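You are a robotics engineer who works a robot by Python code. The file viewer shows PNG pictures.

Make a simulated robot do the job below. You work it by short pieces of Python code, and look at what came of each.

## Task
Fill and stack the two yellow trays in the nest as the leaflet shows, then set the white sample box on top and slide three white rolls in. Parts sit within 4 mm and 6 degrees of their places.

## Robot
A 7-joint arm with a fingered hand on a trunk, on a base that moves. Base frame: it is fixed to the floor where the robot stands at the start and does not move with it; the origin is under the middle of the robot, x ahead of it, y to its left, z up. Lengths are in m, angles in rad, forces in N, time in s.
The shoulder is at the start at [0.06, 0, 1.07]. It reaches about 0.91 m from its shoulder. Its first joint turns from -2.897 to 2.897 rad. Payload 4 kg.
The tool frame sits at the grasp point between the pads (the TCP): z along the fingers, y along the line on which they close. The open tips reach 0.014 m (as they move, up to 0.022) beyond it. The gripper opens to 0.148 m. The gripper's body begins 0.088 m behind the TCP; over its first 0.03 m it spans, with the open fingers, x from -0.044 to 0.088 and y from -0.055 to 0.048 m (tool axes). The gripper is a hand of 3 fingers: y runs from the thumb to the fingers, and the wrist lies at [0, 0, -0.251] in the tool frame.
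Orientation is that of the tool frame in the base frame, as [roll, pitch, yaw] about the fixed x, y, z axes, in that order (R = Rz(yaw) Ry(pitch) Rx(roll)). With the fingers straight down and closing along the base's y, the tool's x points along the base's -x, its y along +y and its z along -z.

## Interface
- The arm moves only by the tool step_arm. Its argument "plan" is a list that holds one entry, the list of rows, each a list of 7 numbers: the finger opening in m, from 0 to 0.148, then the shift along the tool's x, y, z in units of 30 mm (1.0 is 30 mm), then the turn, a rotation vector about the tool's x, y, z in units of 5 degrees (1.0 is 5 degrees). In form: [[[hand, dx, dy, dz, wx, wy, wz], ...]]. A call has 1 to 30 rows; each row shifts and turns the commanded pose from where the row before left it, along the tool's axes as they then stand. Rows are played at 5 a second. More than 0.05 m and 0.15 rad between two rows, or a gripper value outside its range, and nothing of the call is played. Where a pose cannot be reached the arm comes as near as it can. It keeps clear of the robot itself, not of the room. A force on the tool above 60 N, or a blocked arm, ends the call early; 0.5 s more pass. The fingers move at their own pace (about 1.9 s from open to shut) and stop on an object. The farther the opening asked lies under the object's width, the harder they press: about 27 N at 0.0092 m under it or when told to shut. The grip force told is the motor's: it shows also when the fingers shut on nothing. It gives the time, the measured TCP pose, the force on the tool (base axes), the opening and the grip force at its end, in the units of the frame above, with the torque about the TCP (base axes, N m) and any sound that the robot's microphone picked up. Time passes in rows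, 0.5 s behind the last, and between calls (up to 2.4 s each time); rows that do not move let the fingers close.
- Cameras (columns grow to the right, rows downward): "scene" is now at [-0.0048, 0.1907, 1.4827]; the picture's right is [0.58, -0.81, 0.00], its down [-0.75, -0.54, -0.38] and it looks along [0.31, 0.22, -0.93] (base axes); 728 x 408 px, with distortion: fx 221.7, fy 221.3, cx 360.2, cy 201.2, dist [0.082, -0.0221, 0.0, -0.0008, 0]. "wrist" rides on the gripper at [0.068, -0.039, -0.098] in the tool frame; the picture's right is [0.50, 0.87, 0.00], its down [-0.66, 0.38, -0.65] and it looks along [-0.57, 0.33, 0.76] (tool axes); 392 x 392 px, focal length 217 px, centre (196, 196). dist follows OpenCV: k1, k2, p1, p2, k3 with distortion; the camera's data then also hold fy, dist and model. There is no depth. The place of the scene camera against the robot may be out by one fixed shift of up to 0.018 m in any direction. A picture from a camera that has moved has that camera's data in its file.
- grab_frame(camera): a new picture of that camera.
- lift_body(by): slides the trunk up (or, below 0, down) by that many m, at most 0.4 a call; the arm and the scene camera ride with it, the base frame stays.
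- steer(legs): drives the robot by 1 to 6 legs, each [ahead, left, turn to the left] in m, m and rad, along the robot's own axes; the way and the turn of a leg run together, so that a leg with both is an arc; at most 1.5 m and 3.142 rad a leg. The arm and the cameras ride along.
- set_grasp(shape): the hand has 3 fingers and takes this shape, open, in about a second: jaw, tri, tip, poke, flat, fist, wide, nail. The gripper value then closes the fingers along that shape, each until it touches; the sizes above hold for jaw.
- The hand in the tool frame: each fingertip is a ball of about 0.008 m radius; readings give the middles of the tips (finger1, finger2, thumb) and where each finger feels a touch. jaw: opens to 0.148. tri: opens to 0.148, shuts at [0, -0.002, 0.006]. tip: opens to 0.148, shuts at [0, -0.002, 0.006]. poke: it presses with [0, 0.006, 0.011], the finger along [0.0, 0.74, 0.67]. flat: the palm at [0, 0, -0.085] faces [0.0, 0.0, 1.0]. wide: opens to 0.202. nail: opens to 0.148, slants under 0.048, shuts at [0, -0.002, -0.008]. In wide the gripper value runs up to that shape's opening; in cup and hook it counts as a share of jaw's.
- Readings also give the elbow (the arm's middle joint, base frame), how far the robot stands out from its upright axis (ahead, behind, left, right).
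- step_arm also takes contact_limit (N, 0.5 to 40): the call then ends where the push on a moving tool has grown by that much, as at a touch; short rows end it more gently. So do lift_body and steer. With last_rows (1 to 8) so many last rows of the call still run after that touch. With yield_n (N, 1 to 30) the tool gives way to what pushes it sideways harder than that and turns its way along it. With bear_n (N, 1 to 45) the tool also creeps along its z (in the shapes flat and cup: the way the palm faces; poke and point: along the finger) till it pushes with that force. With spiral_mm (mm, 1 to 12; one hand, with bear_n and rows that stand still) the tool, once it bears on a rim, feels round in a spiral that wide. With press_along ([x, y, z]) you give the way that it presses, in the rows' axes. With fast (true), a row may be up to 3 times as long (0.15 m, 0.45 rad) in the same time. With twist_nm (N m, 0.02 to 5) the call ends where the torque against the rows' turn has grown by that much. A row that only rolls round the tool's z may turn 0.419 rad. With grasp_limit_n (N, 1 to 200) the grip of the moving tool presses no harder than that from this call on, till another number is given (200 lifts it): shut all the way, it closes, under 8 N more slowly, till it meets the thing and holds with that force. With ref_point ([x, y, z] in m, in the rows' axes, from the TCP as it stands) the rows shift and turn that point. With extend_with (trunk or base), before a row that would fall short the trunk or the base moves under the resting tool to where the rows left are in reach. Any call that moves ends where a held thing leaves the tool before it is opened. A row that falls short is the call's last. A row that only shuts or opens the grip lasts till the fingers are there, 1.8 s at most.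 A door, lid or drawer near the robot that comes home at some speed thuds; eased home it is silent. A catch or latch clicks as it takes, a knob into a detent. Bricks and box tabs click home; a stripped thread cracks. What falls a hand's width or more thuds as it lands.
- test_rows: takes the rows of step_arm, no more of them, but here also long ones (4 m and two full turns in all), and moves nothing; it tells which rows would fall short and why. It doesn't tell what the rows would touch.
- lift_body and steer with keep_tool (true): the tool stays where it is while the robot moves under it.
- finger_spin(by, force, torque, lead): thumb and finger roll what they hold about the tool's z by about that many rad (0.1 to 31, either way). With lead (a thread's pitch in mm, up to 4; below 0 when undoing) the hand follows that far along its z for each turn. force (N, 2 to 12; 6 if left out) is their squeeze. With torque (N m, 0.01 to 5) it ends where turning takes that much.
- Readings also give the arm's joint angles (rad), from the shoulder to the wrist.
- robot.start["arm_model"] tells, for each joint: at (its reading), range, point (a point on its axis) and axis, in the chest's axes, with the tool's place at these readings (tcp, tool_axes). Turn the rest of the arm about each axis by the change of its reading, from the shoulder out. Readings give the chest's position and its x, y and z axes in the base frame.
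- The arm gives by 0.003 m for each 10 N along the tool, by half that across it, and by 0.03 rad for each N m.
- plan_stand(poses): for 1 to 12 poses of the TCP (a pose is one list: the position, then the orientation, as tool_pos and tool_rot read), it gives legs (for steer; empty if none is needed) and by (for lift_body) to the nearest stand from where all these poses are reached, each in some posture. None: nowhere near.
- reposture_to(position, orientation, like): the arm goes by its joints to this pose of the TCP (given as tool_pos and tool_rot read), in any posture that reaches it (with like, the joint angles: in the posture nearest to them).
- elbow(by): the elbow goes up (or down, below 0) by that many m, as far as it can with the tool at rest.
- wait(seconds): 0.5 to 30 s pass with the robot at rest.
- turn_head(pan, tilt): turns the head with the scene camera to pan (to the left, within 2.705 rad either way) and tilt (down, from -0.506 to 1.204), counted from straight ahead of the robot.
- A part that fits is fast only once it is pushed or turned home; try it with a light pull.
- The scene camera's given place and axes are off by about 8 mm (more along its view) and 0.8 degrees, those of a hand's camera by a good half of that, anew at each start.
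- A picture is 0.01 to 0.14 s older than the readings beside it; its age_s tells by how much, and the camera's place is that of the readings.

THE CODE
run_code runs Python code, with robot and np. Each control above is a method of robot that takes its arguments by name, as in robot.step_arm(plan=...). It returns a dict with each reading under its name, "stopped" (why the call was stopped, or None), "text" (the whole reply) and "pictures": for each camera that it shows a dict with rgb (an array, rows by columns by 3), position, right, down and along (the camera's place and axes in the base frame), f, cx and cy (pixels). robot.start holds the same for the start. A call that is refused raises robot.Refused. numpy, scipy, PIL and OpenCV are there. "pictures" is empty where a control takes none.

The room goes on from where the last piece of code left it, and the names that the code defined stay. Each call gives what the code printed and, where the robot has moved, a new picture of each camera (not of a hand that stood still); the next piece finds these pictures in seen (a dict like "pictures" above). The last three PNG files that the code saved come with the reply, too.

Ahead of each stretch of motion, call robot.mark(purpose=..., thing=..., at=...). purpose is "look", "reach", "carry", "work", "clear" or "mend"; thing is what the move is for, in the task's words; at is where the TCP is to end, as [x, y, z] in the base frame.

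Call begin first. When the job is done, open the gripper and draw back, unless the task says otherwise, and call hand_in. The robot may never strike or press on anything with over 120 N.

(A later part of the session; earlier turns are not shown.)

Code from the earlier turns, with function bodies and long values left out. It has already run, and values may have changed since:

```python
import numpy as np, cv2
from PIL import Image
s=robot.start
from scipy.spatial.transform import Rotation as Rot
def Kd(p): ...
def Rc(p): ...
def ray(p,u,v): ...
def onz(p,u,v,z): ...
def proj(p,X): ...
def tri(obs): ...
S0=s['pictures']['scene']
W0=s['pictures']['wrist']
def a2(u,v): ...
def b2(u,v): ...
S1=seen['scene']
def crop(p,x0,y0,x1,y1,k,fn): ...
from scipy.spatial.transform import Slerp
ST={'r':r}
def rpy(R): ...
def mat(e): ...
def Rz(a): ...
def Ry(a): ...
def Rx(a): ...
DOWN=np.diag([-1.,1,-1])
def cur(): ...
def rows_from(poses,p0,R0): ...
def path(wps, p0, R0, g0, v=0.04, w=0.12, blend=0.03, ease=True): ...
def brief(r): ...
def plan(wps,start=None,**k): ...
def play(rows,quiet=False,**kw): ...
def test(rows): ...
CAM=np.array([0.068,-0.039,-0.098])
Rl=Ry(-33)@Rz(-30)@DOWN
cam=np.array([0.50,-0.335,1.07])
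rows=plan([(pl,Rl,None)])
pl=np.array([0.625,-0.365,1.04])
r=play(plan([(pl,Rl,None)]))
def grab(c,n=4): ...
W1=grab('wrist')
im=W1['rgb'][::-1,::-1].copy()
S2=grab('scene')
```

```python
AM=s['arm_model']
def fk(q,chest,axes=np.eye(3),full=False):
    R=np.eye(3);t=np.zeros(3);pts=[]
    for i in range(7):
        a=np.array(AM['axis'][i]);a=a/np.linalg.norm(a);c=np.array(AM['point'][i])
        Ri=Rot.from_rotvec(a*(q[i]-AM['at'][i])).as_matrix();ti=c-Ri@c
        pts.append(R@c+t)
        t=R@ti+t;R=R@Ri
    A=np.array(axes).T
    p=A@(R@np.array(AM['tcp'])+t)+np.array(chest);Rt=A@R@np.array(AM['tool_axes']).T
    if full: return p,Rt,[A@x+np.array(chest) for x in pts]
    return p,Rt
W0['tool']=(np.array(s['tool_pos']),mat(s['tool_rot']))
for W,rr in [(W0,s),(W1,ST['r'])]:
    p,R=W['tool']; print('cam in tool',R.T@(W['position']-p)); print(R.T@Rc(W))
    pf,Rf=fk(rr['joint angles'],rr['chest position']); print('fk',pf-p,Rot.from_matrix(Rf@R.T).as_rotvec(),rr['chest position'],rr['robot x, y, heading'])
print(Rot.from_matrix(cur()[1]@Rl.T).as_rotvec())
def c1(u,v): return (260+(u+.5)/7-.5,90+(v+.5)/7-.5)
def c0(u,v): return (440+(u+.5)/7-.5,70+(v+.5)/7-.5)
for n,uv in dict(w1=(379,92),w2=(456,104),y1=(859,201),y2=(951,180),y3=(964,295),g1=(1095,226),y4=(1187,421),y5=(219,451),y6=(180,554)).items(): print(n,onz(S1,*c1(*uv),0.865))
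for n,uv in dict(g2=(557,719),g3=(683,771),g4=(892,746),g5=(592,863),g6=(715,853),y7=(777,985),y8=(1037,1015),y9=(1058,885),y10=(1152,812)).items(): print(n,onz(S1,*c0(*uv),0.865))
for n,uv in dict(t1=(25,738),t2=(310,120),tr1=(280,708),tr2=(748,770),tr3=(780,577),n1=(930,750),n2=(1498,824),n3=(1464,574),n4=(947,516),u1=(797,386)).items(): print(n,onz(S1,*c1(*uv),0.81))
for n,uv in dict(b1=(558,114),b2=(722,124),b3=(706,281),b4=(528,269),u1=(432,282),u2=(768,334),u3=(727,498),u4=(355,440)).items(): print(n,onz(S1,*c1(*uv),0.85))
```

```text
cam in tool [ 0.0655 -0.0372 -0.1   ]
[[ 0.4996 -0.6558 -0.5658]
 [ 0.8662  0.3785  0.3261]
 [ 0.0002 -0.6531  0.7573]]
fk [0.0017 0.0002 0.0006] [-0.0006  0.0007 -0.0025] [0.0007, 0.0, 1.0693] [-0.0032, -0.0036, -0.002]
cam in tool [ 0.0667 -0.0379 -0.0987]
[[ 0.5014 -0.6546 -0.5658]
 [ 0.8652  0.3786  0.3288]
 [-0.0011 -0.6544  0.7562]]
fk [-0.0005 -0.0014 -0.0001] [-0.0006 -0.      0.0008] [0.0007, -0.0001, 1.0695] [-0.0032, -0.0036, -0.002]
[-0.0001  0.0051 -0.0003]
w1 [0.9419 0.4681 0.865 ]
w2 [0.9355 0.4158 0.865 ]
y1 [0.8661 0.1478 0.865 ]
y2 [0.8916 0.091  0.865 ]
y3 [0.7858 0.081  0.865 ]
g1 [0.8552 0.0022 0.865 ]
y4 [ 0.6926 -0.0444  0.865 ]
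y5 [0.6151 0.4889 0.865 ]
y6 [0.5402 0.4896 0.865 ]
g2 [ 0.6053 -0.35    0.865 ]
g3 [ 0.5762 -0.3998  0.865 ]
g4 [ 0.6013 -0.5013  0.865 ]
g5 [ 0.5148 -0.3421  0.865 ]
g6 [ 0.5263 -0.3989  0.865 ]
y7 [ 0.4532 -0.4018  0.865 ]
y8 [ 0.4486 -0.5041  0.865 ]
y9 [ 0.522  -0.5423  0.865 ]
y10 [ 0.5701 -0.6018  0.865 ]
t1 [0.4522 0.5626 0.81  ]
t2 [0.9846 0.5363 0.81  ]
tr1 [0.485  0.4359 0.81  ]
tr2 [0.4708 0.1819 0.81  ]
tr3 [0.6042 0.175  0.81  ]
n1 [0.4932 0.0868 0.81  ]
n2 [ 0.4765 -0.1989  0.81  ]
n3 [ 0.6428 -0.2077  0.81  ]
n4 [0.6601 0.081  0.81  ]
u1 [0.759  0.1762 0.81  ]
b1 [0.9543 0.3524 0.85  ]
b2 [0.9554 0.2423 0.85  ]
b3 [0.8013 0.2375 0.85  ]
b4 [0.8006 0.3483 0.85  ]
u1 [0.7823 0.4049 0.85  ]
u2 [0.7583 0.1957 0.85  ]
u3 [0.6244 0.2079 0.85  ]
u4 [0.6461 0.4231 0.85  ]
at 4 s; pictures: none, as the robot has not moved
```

```python
# trunk outline: rays tangent to the dome
for nm,p,uvs in [('S1',S1,[(400,261),(380,264),(420,264),(355,285),(340,320),(330,360),(445,280)]),('S2',S2,[(490,370),(496,400)]),('S0',S0,[(418,240),(455,254),(482,285),(380,255),(345,290),(310,350)]),('W0',W0,[(298,130),(302,155),(320,175),(345,184),(305,90),(322,40)])]:
    for uv in uvs:
        o=np.array(p['position']);d=ray(p,*uv)
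        print(nm,uv,[ (z,np.round(onz(p,*uv,z)[:2],3).tolist()) for z in (0.7,0.8,0.9)])
for uv in [(265,195),(400,214),(520,231),(633,247)]: print(onz(S1,*uv,0.81))
def pose(p,R): return [float(x) for x in p]+[float(x) for x in rpy(R)]
Rd=Rz(-90)@DOWN
print(robot.plan_stand(poses=[pose((0.565,-0.06,0.84),Rd),pose((0.545,0.305,0.84),Rd),pose((0.70,0.308,0.85),Rd),pose((0.60,-0.5,0.85),Rd),pose((0.565,-0.06,1.0),Rd),pose((0.855,0,0.85),Rd)])['text'])
crop(W0,150,230,350,350,7,'a.png')
```

```text
S1 (400, 261) [(0.7, [0.29, 0.042]), (0.8, [0.257, 0.057]), (0.9, [0.224, 0.072])]
S1 (380, 264) [(0.7, [0.272, 0.113]), (0.8, [0.241, 0.119]), (0.9, [0.21, 0.125])]
S1 (420, 264) [(0.7, [0.287, -0.029]), (0.8, [0.254, -0.005]), (0.9, [0.221, 0.019])]
S1 (355, 285) [(0.7, [0.192, 0.194]), (0.8, [0.171, 0.19]), (0.9, [0.15, 0.186])]
S1 (340, 320) [(0.7, [0.086, 0.229]), (0.8, [0.078, 0.22]), (0.9, [0.07, 0.212])]
S1 (330, 360) [(0.7, [-0.014, 0.242]), (0.8, [-0.009, 0.232]), (0.9, [-0.004, 0.221])]
S1 (445, 280) [(0.7, [0.242, -0.11]), (0.8, [0.215, -0.076]), (0.9, [0.187, -0.042])]
S2 (490, 370) [(0.7, [0.015, -0.203]), (0.8, [0.016, -0.158]), (0.9, [0.017, -0.112])]
S2 (496, 400) [(0.7, [-0.046, -0.204]), (0.8, [-0.037, -0.159]), (0.9, [-0.028, -0.113])]
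S0 (418, 240) [(0.7, [0.254, 0.125]), (0.8, [0.221, 0.133]), (0.9, [0.188, 0.142])]
S0 (455, 254) [(0.7, [0.286, -0.0]), (0.8, [0.249, 0.024]), (0.9, [0.212, 0.049])]
S0 (482, 285) [(0.7, [0.247, -0.112]), (0.8, [0.215, -0.073]), (0.9, [0.183, -0.034])]
S0 (380, 255) [(0.7, [0.132, 0.205]), (0.8, [0.115, 0.203]), (0.9, [0.097, 0.201])]
S0 (345, 290) [(0.7, [-0.026, 0.236]), (0.8, [-0.024, 0.23]), (0.9, [-0.021, 0.224])]
S0 (310, 350) [(0.7, [-0.211, 0.222]), (0.8, [-0.185, 0.218]), (0.9, [-0.158, 0.214])]
W0 (298, 130) [(0.7, [0.212, 0.036]), (0.8, [0.198, -0.029]), (0.9, [0.184, -0.093])]
W0 (302, 155) [(0.7, [0.257, 0.099]), (0.8, [0.234, 0.022]), (0.9, [0.211, -0.055])]
W0 (320, 175) [(0.7, [0.277, 0.195]), (0.8, [0.25, 0.099]), (0.9, [0.224, 0.004])]
W0 (345, 184) [(0.7, [0.262, 0.286]), (0.8, [0.238, 0.173]), (0.9, [0.215, 0.059])]
W0 (305, 90) [(0.7, [0.139, -0.021]), (0.8, [0.139, -0.074]), (0.9, [0.139, -0.128])]
W0 (322, 40) [(0.7, [0.06, -0.063]), (0.8, [0.075, -0.108]), (0.9, [0.091, -0.154])]
[0.4529 0.556  0.81  ]
[0.422  0.0585 0.81  ]
[ 0.3987 -0.3296  0.81  ]
[ 0.38   -0.6442  0.81  ]
legs: [[0.3, -0.075, 0.0]]
by: -0.2
at 4 s; pictures: scene, wrist, a.png
```

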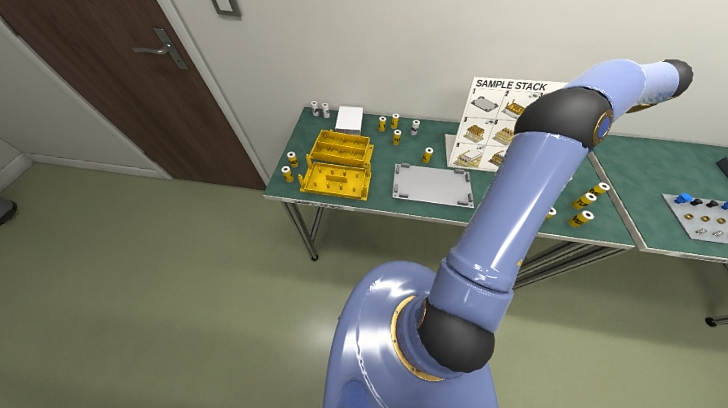

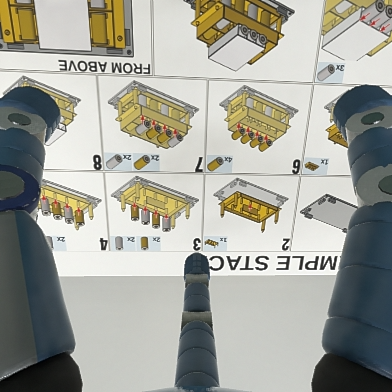

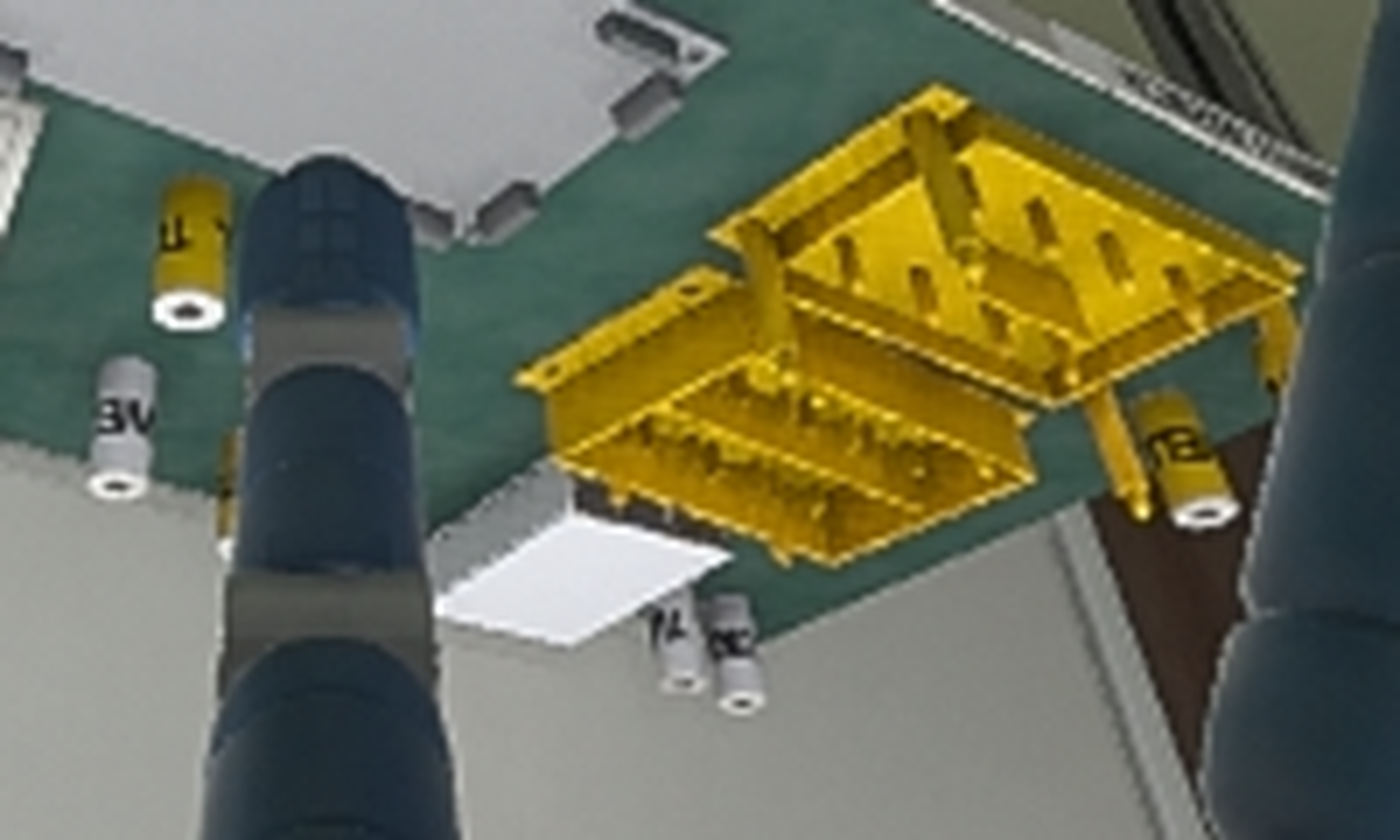

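```python
LOG=[]   # (tracked command pose, reading, wrist picture)
Rd=Rz(-92.5)@DOWN
p1=np.array([0.45,-0.13,1.0])
robot.mark(purpose="reach",thing="lower yellow tray",at=[0.545,0.305,0.84])
rows=plan([((0.53,-0.29,1.03),Ry(-18)@Rz(-55)@DOWN,None),(p1,Rd,None)])
test(rows)
r=play(rows)
W2=grab('wrist');S3=grab('scene');W2['r']=r
def show(p,fn='a.png',k=4):
    Image.fromarray(p['rgb']).resize((int(p['rgb'].shape[1]*k),int(p['rgb'].shape[0]*k)),Image.LANCZOS).save(fn)
show(W2)
p,R=cur();print(R.T@(W2['position']-p),p-p1,Rot.from_matrix(R@Rd.T).as_rotvec())
```

```text
12 every row is in reach
fingertips at the last pose, as now bent (base frame): [[0.493, -0.061, 0.995], [0.487, -0.203, 0.995], [0.367, -0.127, 0.994]]
{'time_s': 7.1, 'stopped': None, 'tool_pos': [0.4494, -0.1292, 0.9998], 'tool_rot': [3.137, 0.002, 1.53], 'contact_force': [0.6, 0.4, -0.4], 'ft_torque': [-0.01, -0.03, -0.04], 'gripper_width': 0.1481, 'grasp_force': 0.1, 'joint angles': [-0.7, 0.628, -1.382, 1.883, 0.668, 1.206, -0.871], 'elbow': [0.2417, 0.1027, 1.3382]}
  > fingertips: [[0.0707, 0.041, 0.0059], [-0.071, 0.0406, 0.0058], [-0.0007, -0.0815, 0.0058]]
  > joints allow a turn about the tool's z of: [4.363, -2.443]
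[ 0.0695 -0.0383 -0.0994] [-0.0006  0.0008 -0.0002] [-0.0022 -0.0045  0.0028]
at 7 s; pictures: scene, wrist, a.png
```

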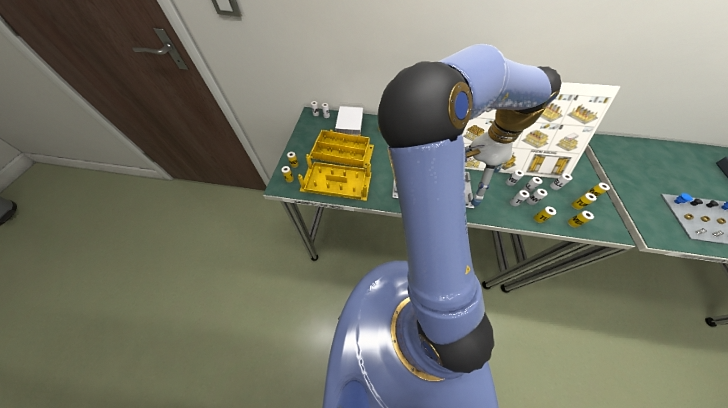

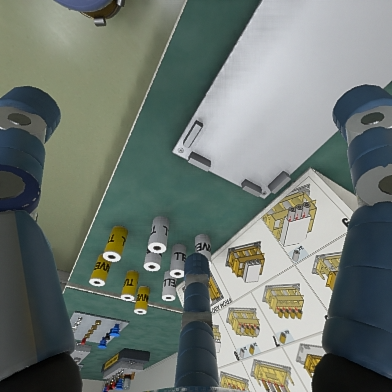

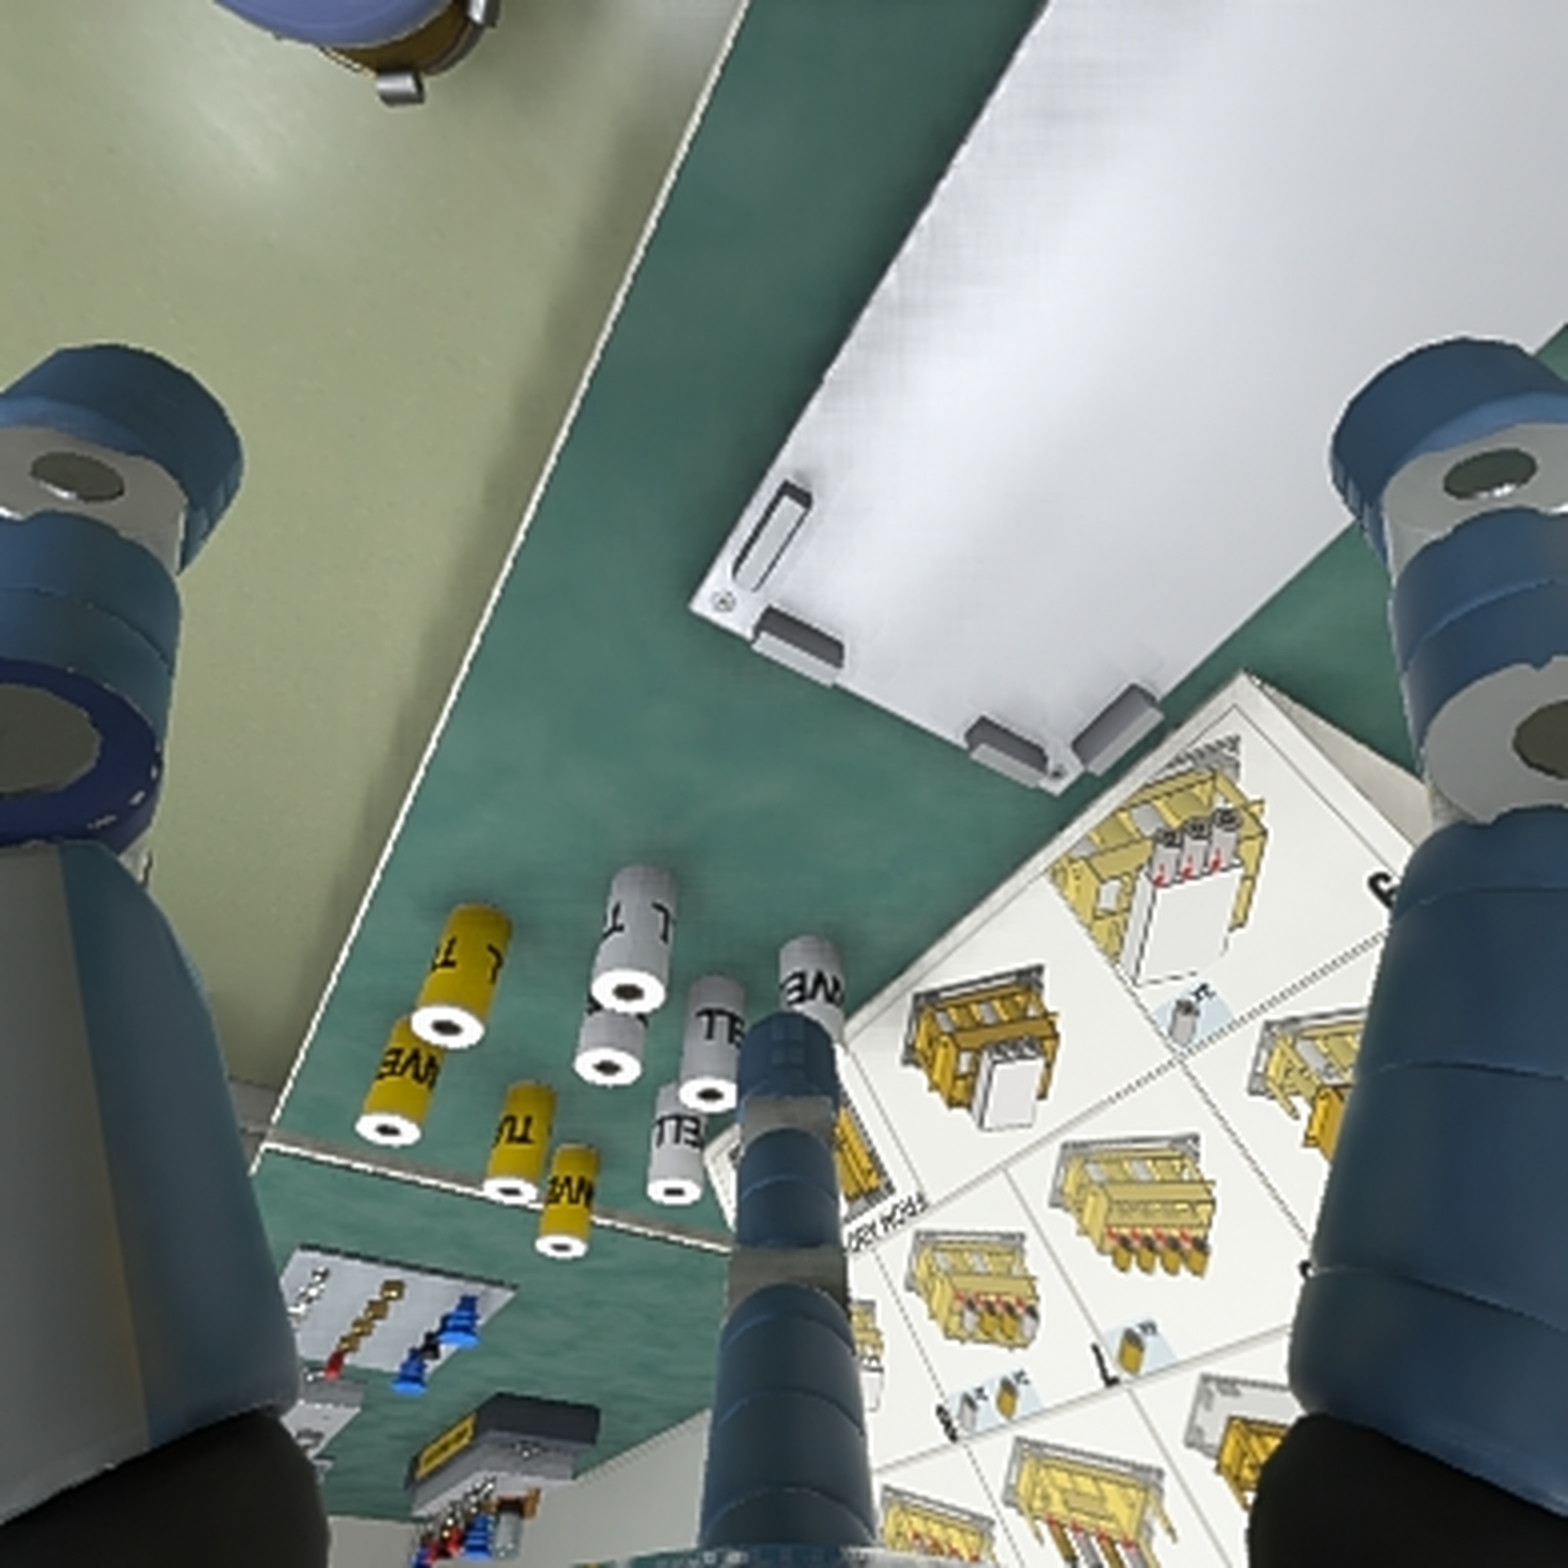

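```python
robot.mark(purpose="reach",thing="lower yellow tray",at=[0.57,-0.13,1.0])
r=robot.steer(legs=[[0.12,0,0]]); ST['r']=r; print(r['text'])
W3=grab('wrist');S4=grab('scene');W3['r']=r
show(W3)
p,R=cur();print(R.T@(W3['position']-p))
```

```text
time_s: 8.8
tool_pos: [0.5706, -0.1299, 1.0006]
tool_rot: [3.139, 0.0, 1.531]
contact_force: [-0.6, -0.3, 0.7]
ft_torque: [-0.02, 0.02, 0.01]
gripper_width: 0.1481
grasp_force: 0.0
shape: jaw
fingertips: [[0.0707, 0.041, 0.0059], [-0.071, 0.0406, 0.0058], [-0.0007, -0.0815, 0.0058]]
joint angles: [-0.696, 0.628, -1.381, 1.881, 0.668, 1.208, -0.874]
elbow: [0.3599, 0.1029, 1.3416]
trunk travel left (down, up): [-0.505, 0.085]
robot x, y, heading: [0.1175, 0.0054, 0.001]
stands out: [0.505, 0.308, 0.335, 0.261]
chest position: [0.1207, -0.0009, 1.0701]
chest axes: [[1.0, 0.0, -0.0004], [0.0, 1.0, -0.0001], [0.0004, 0.0001, 1.0]]
head pan, tilt: [0.101, 1.002]
[ 0.0697 -0.0393 -0.0993]
at 9 s; pictures: scene, wrist, a.png
```

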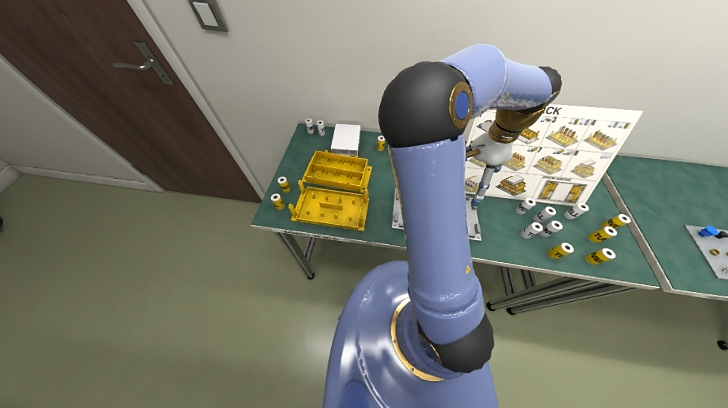

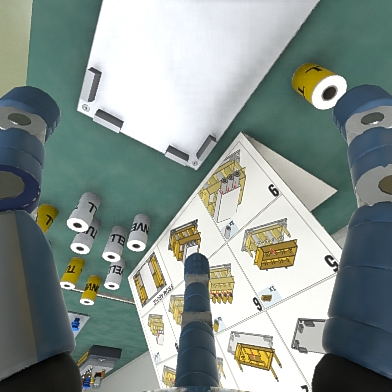

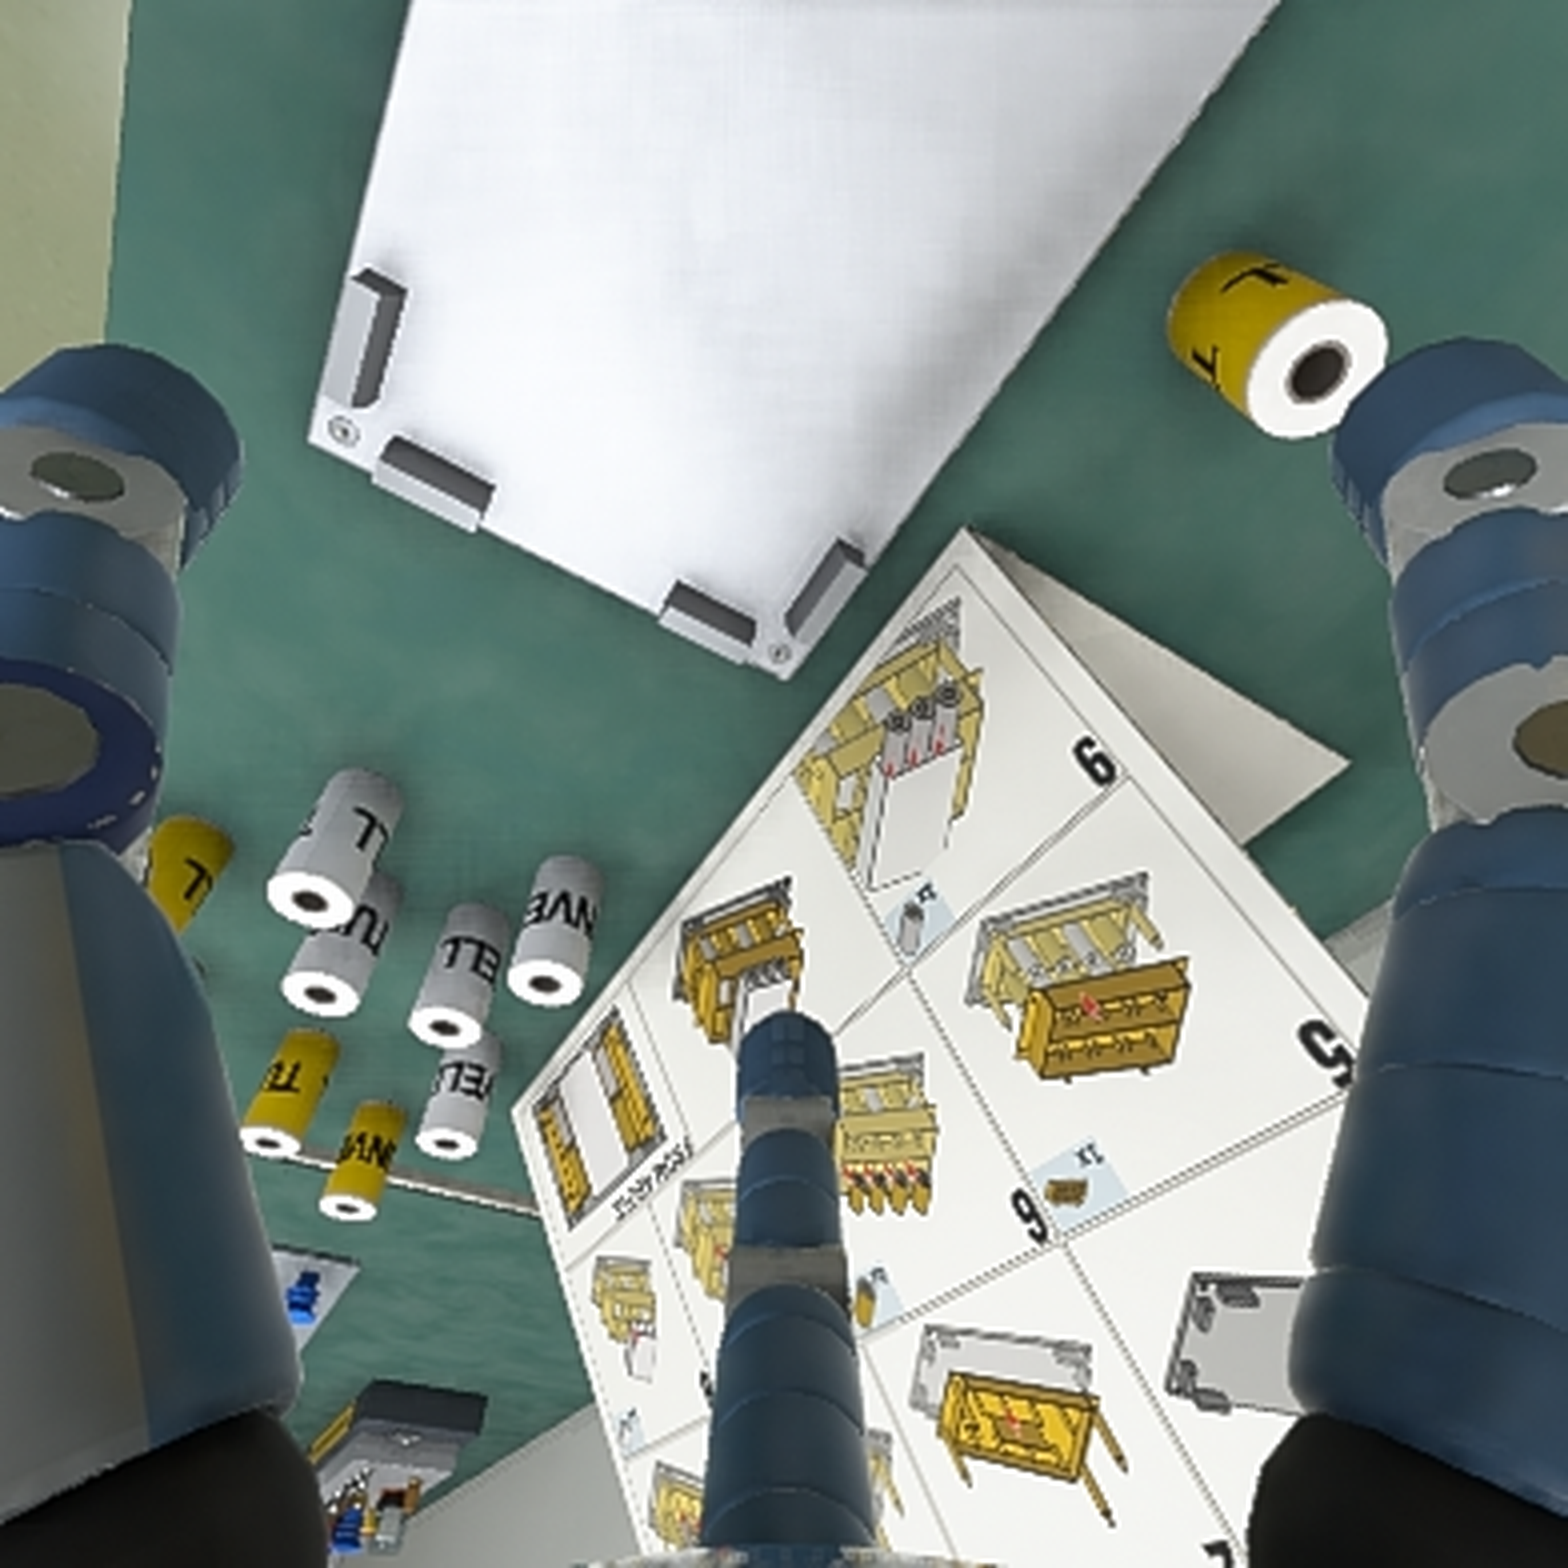

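```python
robot.mark(purpose="reach",thing="lower yellow tray",at=[0.55,0.305,0.84])
r=play(plan([((0.565,0.08,0.99),Rd,None)]))
W4=grab('wrist');S5=grab('scene');W4['r']=r
show(W4,'a.png')
r=play(plan([((0.55,0.305,0.97),Rd,None)]))
W5=grab('wrist');S6=grab('scene');W5['r']=r
show(W5,'b.png')
```

```text
{'time_s': 10.8, 'stopped': None, 'tool_pos': [0.5635, 0.0803, 0.9888], 'tool_rot': [3.137, 0.0, 1.531], 'contact_force': [-0.1, -0.1, -1.0], 'ft_torque': [-0.01, -0.01, 0.01], 'gripper_width': 0.1481, 'grasp_force': 0.1, 'joint angles': [-1.307, 0.691, -1.491, 1.97, 0.747, 1.213, -0.431], 'elbow': [0.2721, 0.1998, 1.3275]}
  > fingertips: [[0.0707, 0.041, 0.0059], [-0.071, 0.0406, 0.0058], [-0.0007, -0.0815, 0.0058]]
  > joints allow a turn about the tool's z of: [3.84, -3.142]
{'time_s': 13.5, 'stopped': None, 'tool_pos': [0.5511, 0.3054, 0.9726], 'tool_rot': [-3.136, -0.002, 1.524], 'contact_force': [0.5, -0.6, 0.3], 'ft_torque': [-0.02, -0.01, 0.01], 'gripper_width': 0.1481, 'grasp_force': 0.1, 'joint angles': [-1.506, 0.906, -1.344, 1.637, 0.906, 1.356, 0.072], 'elbow': [0.2337, 0.2671, 1.2703]}
  > fingertips: [[0.0707, 0.041, 0.0059], [-0.071, 0.0406, 0.0058], [-0.0007, -0.0815, 0.0058]]
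  > joints allow a turn about the tool's z of: [3.142, -3.491]
at 13 s; pictures: scene, wrist, a.png, b.png
```

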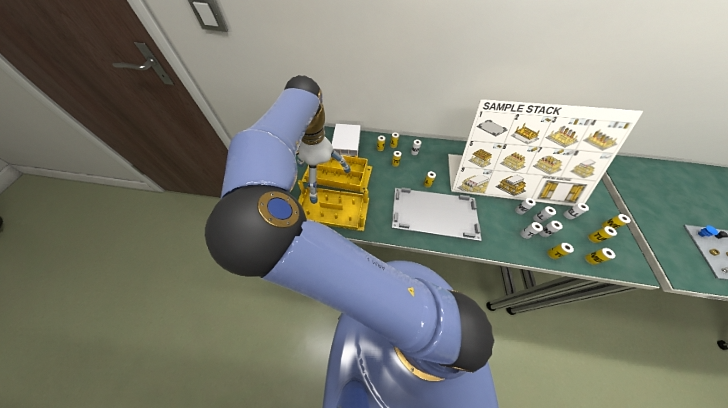

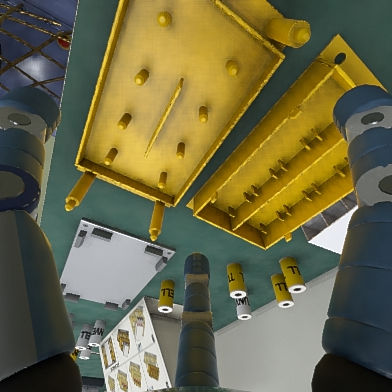

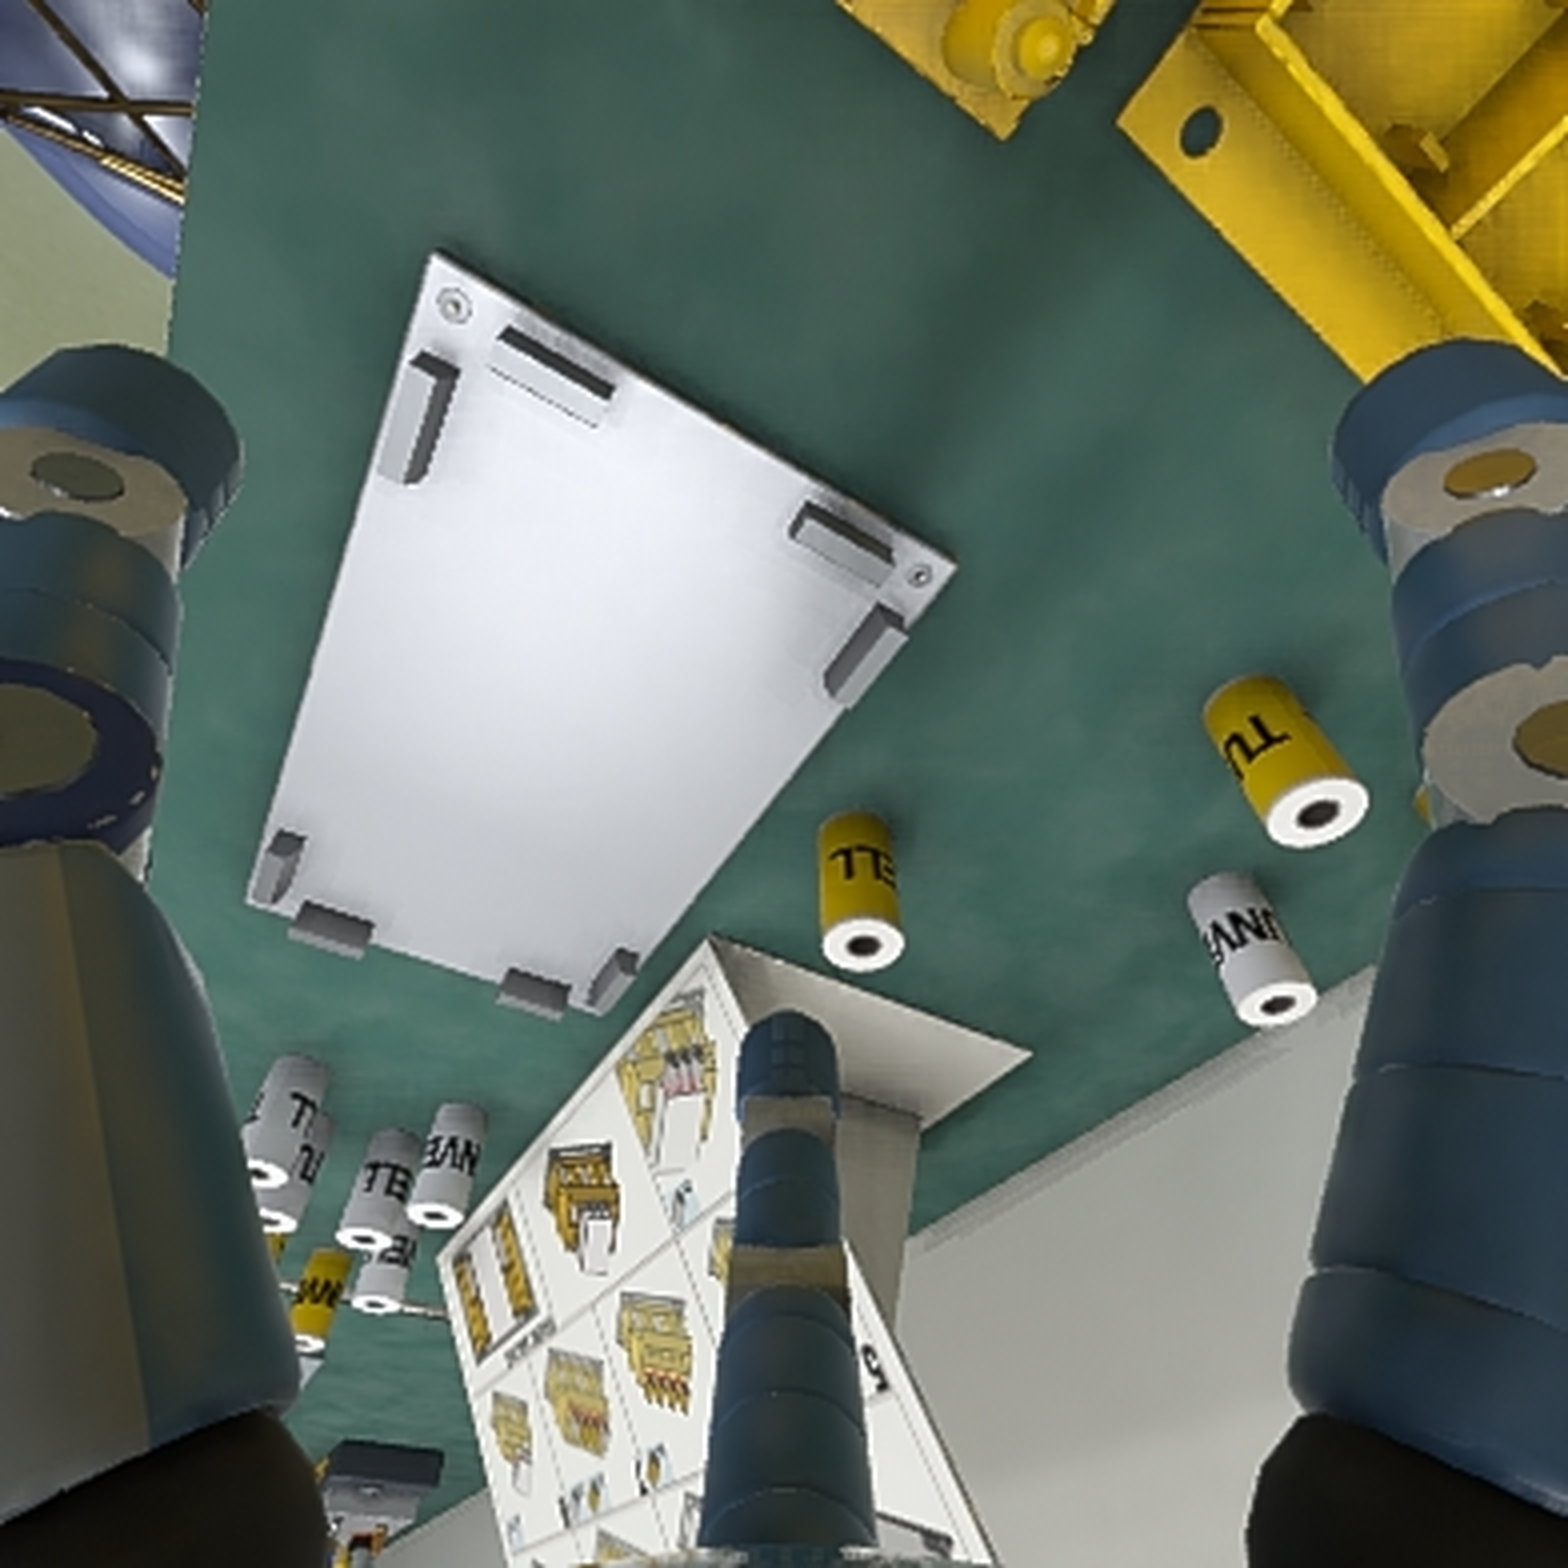

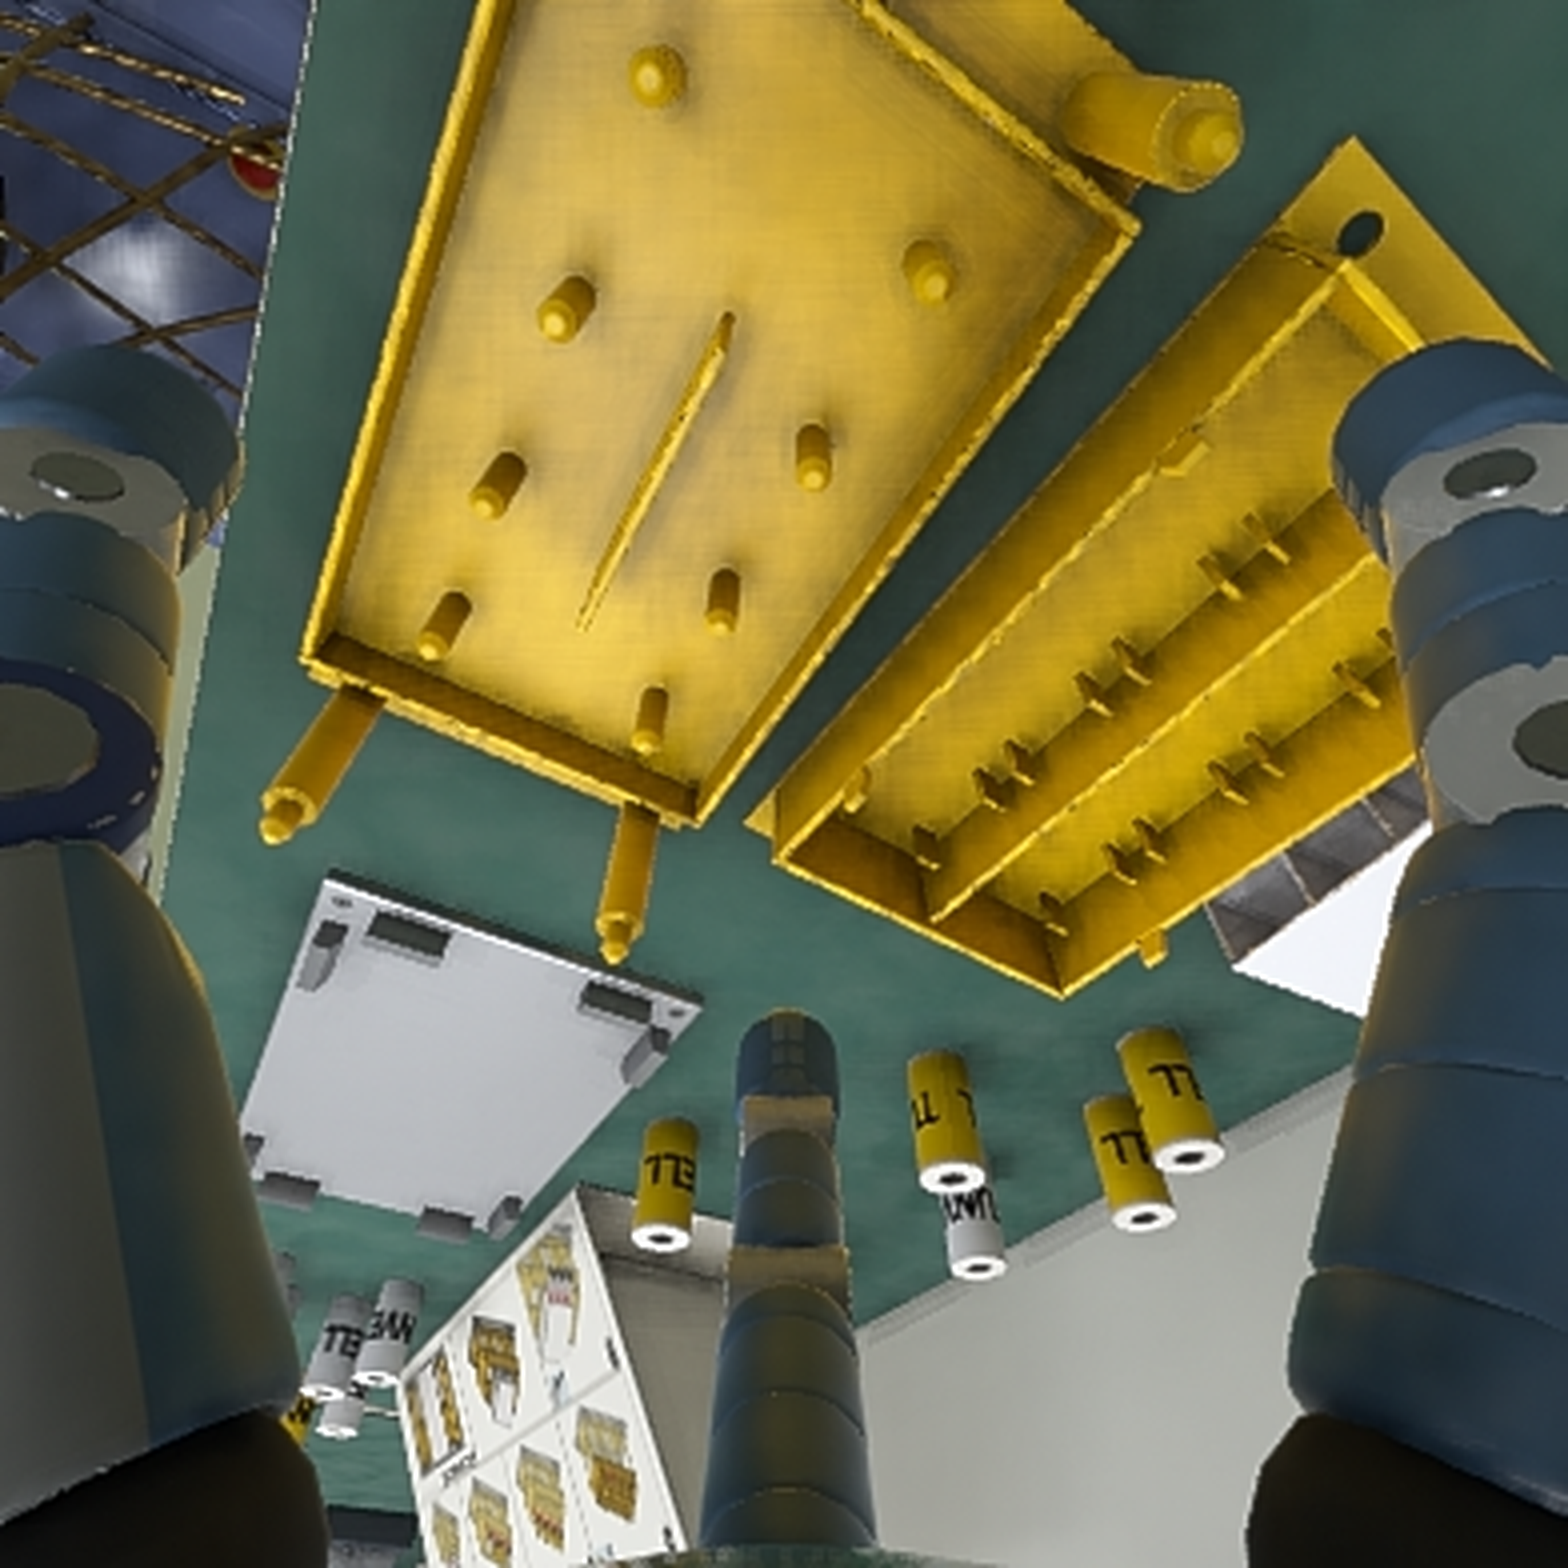

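```python
from scipy.optimize import least_squares
PIC=dict(W0=W0,W1=W1,W2=W2,W3=W3,W4=W4,W5=W5,S0=S0,S1=S1,S6=S6)
def k2(k,u,v,x0=0,y0=0): return (x0+(u+.5)/k-.5,y0+(v+.5)/k-.5)
def hole(p,u,v,rad):
    g=p['rgb'].astype(float)[...,2]
    for it in range(6):
        yy,xx=np.mgrid[0:g.shape[0],0:g.shape[1]]
        y0,y1,x0,x1=int(v-rad-3),int(v+rad+4),int(u-rad-3),int(u+rad+4)
        gg=g[y0:y1,x0:x1];xx=xx[y0:y1,x0:x1];yy=yy[y0:y1,x0:x1]
        m=np.clip(rad+0.5-np.hypot(xx-u,(yy-v)*1.25),0,1)
        lo=gg[m>0.5].min();hi=gg[m>0].max()
        w=np.clip((0.7*hi+0.3*lo-gg),0,0.5*(hi-lo))*m
        u,v=(w*xx).sum()/w.sum(),(w*yy).sum()/w.sum()
    return u,v
OBS={}
def add(pic,k,d,x0=0,y0=0):
    for n,uv in d.items(): OBS[(pic,n)]=k2(k,*uv,x0,y0)
add('W2',4,dict(FR=(690,607),BR=(1058,795),sFR=(722,601),sBR=(1056,772),g5=(628,991),g6=(608,1066),g3=(711,1094),g4=(674,1190),y7=(447,1026),y8=(388,1128),y9=(511,1190),y10=(561,1246),lBL=(1243,673)))
add('W3',4,dict(FR=(308,440),BR=(783,680),sFR=(344,431),sBR=(780,653),y4=(1318,369),g5=(310,900),g6=(320,994),g3=(445,1026),g2=(546,983),g4=(446,1141),y9=(268,1140),y10=(348,1207),lBL=(964,528),lF=(1350,764),lBR=(512,1110)))
add('W4',4,dict(FL=(433,254),BL=(957,569),sFL=(454,305),sBL=(919,575),FR=(247,902),BR=(600,1016),y4=(863,944),y3=(1317,813),g1=(1276,1004),g2=(435,1214),g3=(363,1238),g4=(376,1302),lBL=(709,938),lF=(1032,1054),lBR=(437,1259)))
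add('W5',4,dict(sFL=(341,902),sBL=(677,1012),FL=(327,879),BL=(704,1003),y4=(661,1237),y3=(952,1178),g1=(978,1267),y1=(1188,1156),y2=(1143,1217),g2=(375,1377),g3=(324,1390)))
add('W0',3,dict(FR=(486,581),FL=(760,713),BR=(402,698),g5=(251,589),y7=(166,484),g6=(154,567),g3=(141,615),g2=(214,663),y4=(531,824),g1=(501,897),y5=(963,908)))
add('W0',7,dict(w2=(684,682),w1=(742,702)),150,230)
add('S1',7,dict(w1=(379,92),w2=(456,104),y1=(859,201),y2=(951,180),y3=(964,295),g1=(1095,226),y4=(1187,421),y5=(219,451),y6=(180,554),FL=(930,750),FR=(1498,824),BR=(1464,574),BL=(947,516)),260,90)
add('S1',7,dict(g2=(557,719),g3=(683,771),g4=(892,746),g5=(592,863),g6=(715,853),y8=(1037,1015),y9=(1058,885),y10=(1152,812)),440,70)
add('S0',4,dict(w1=(402,116),w2=(446,139),y1=(680,297),y2=(754,306),y3=(717,388),g1=(843,375),y4=(828,533),y5=(207,311),y6=(162,362),FR=(889,878),FL=(526,660),BR=(968,716),BL=(621,529),g2=(1254,840),g3=(1332,917),g5=(1213,943),g6=(1321,984),g4=(1505,977),y7=(1302,1082),y8=(1483,1195)),340,20)
for (pic,n),uv in list(OBS.items()):
    if n[0] in 'gyw' and n[1].isdigit():
        p=PIC[pic];X=onz(p,*uv,0.865);dep=(X-p['position'])@p['along'];rad=max(1.6,0.008*p['f']/dep)
        new=hole(p,*uv,rad)
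        if np.hypot(new[0]-uv[0],new[1]-uv[1])<0.7: OBS[(pic,n)]=new
        else: print('skip',pic,n,np.array(new)-uv)
CAL=dict(w=np.zeros(6),s=np.zeros(9),pp={})
def corr(p,cal=None,name=None):
    cal=cal or CAL
    q=dict(p);R=Rc(p);U,_,Vt=np.linalg.svd(R);R=U@Vt
    if 'dist' in p: e=cal['s'];pos=p['position']+R@e[:3]+e[6:9]
    else: e=cal['w'];pos=p['position']+R@e[:3]
    R=R@Rot.from_rotvec(e[3:6]).as_matrix()
    if name in cal['pp']:
        d=cal['pp'][name];pos=pos+d[:3];R=Rot.from_rotvec(d[3:]).as_matrix()@R
    q['position']=pos;q['right'],q['down'],q['along']=R.T
    return q
def BA(sp=0.0005,sr=0.001,verbose=True,extra=None):
    names=sorted({n for _,n in OBS if sum(1 for _,m in OBS if m==n)>=2});pics=sorted({p for p,n in OBS if n in names})
    X0=[tri([(corr(PIC[p]),*uv) for (p,m),uv in OBS.items() if m==n])[0] for n in names]
    byp={p:([names.index(n) for (q,n) in OBS if q==p and n in names],np.array([uv for (q,n),uv in OBS.items() if q==p and n in names])) for p in pics}
    def unpack(x): return dict(w=x[:6],s=x[6:15],pp={p:x[15+6*i:21+6*i] for i,p in enumerate(pics)}),x[15+6*len(pics):].reshape(-1,3)
    def f(x):
        cal,X=unpack(x);res=[]
        for p in pics:
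            idx,uv=byp[p];res.append(((proj(corr(PIC[p],cal,p),X[idx])-uv)/0.25).ravel())
        res+= [cal['w'][:3]/0.004,cal['w'][3:]/0.008,cal['s'][:3]/0.008,cal['s'][3:6]/0.014,cal['s'][6:]/0.01]
        for p in pics: res+=[cal['pp'][p][:3]/sp,cal['pp'][p][3:]/sr]
        zs=[X[i,2] for i,n in enumerate(names) if n[0] in 'gyw' and n[1].isdigit()];res.append((np.array(zs)-np.mean(zs))/0.0003)
        if extra: res.append(extra(cal,dict(zip(names,X))))
        return np.concatenate(res)
    x0=np.concatenate([CAL['w'],CAL['s'],np.zeros(6*len(pics)),np.ravel(X0)])
    o=least_squares(f,x0,loss='soft_l1',f_scale=2,x_scale=0.001)
    cal,X=unpack(o.x);CAL.update(cal);PT=dict(zip(names,X))
    sd=np.sqrt(np.diag(np.linalg.inv(o.jac.T@o.jac)))
    if verbose:
        print('cost',o.cost,len(o.fun));print('w',cal['w'],'+-',sd[:6]);print('s',cal['s'])
        for p in pics:
            idx,uv=byp[p];e=proj(corr(PIC[p],cal,p),X[idx])-uv
            print(p,cal['pp'][p]*1000,'rms',np.sqrt((e**2).mean()).round(2),[(names[i],x.round(1).tolist()) for i,x in zip(idx,e) if np.abs(x).max()>0.7])
    return PT
PT=BA()
for n,X in PT.items(): print(n,X)
```

```text
skip W3 y4 [-0.0822  0.7429]
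skip W3 y9 [-0.1552  0.8411]
skip W4 g3 [0.0838 0.7498]
skip W4 g4 [-0.5758  1.4641]
skip W5 g3 [-0.2126  0.817 ]
skip W0 g3 [0.957  0.5571]
skip S0 g4 [1.1015 0.5369]
cost 52.20322318856811 291
w [ 0.0027  0.0017  0.0014 -0.0055 -0.0061  0.0031] +- [0.001  0.0027 0.003  0.0011 0.0015 0.0015]
s [ 0.0064  0.0048 -0.0061  0.0064  0.0196  0.0033  0.0001  0.0056 -0.0003]
S0 [ 0.105  -0.0764 -0.1563 -0.203   0.0375 -0.4645] rms 0.13 []
S1 [-0.1047  0.09    0.1555  0.0169 -0.18    0.4213] rms 0.15 []
W0 [-0.0254  0.023   0.2402  0.2212  0.1174  1.6101] rms 0.26 []
W2 [ 0.1848 -0.2912 -0.1518  0.7616 -0.3817 -0.7571] rms 0.13 []
W3 [-0.069   0.3153 -0.5648  0.5461  0.2749 -0.0287] rms 0.16 []
W4 [-0.0682 -0.0672  0.8213 -1.5835 -0.3837 -1.2452] rms 0.14 []
W5 [-0.0197  0.0096 -0.2316 -0.177   0.7407  0.4566] rms 0.17 []
BL [0.6371 0.0628 0.8398]
BR [ 0.6175 -0.2138  0.8437]
FL [0.4737 0.0744 0.8429]
FR [ 0.4562 -0.204   0.8423]
g1 [ 0.8312 -0.0142  0.8925]
g2 [ 0.5842 -0.3563  0.8925]
g3 [ 0.5566 -0.4058  0.8922]
g4 [ 0.5804 -0.5054  0.8924]
g5 [ 0.4951 -0.3469  0.8924]
g6 [ 0.5067 -0.4043  0.8925]
lBL [ 0.6429 -0.1396  0.839 ]
lBR [ 0.6146 -0.5479  0.8467]
lF [ 0.8338 -0.1507  0.8387]
sBL [0.6264 0.0569 0.8438]
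sBR [ 0.6121 -0.2066  0.8404]
sFL [0.4812 0.0664 0.8452]
sFR [ 0.4648 -0.1973  0.8413]
w1 [0.9129 0.4366 0.8925]
w2 [0.9062 0.3866 0.8925]
y1 [0.8404 0.1275 0.8925]
y10 [ 0.549  -0.6057  0.8926]
y2 [0.865  0.0722 0.8925]
y3 [0.7615 0.0642 0.8926]
y4 [ 0.6695 -0.0559  0.8927]
y5 [0.5936 0.459  0.8923]
y6 [0.5215 0.4606 0.8925]
y7 [ 0.436  -0.405   0.8926]
y8 [ 0.431  -0.5071  0.8925]
y9 [ 0.502  -0.5454  0.8924]
at 13 s; pictures: none, as the robot has not moved
```

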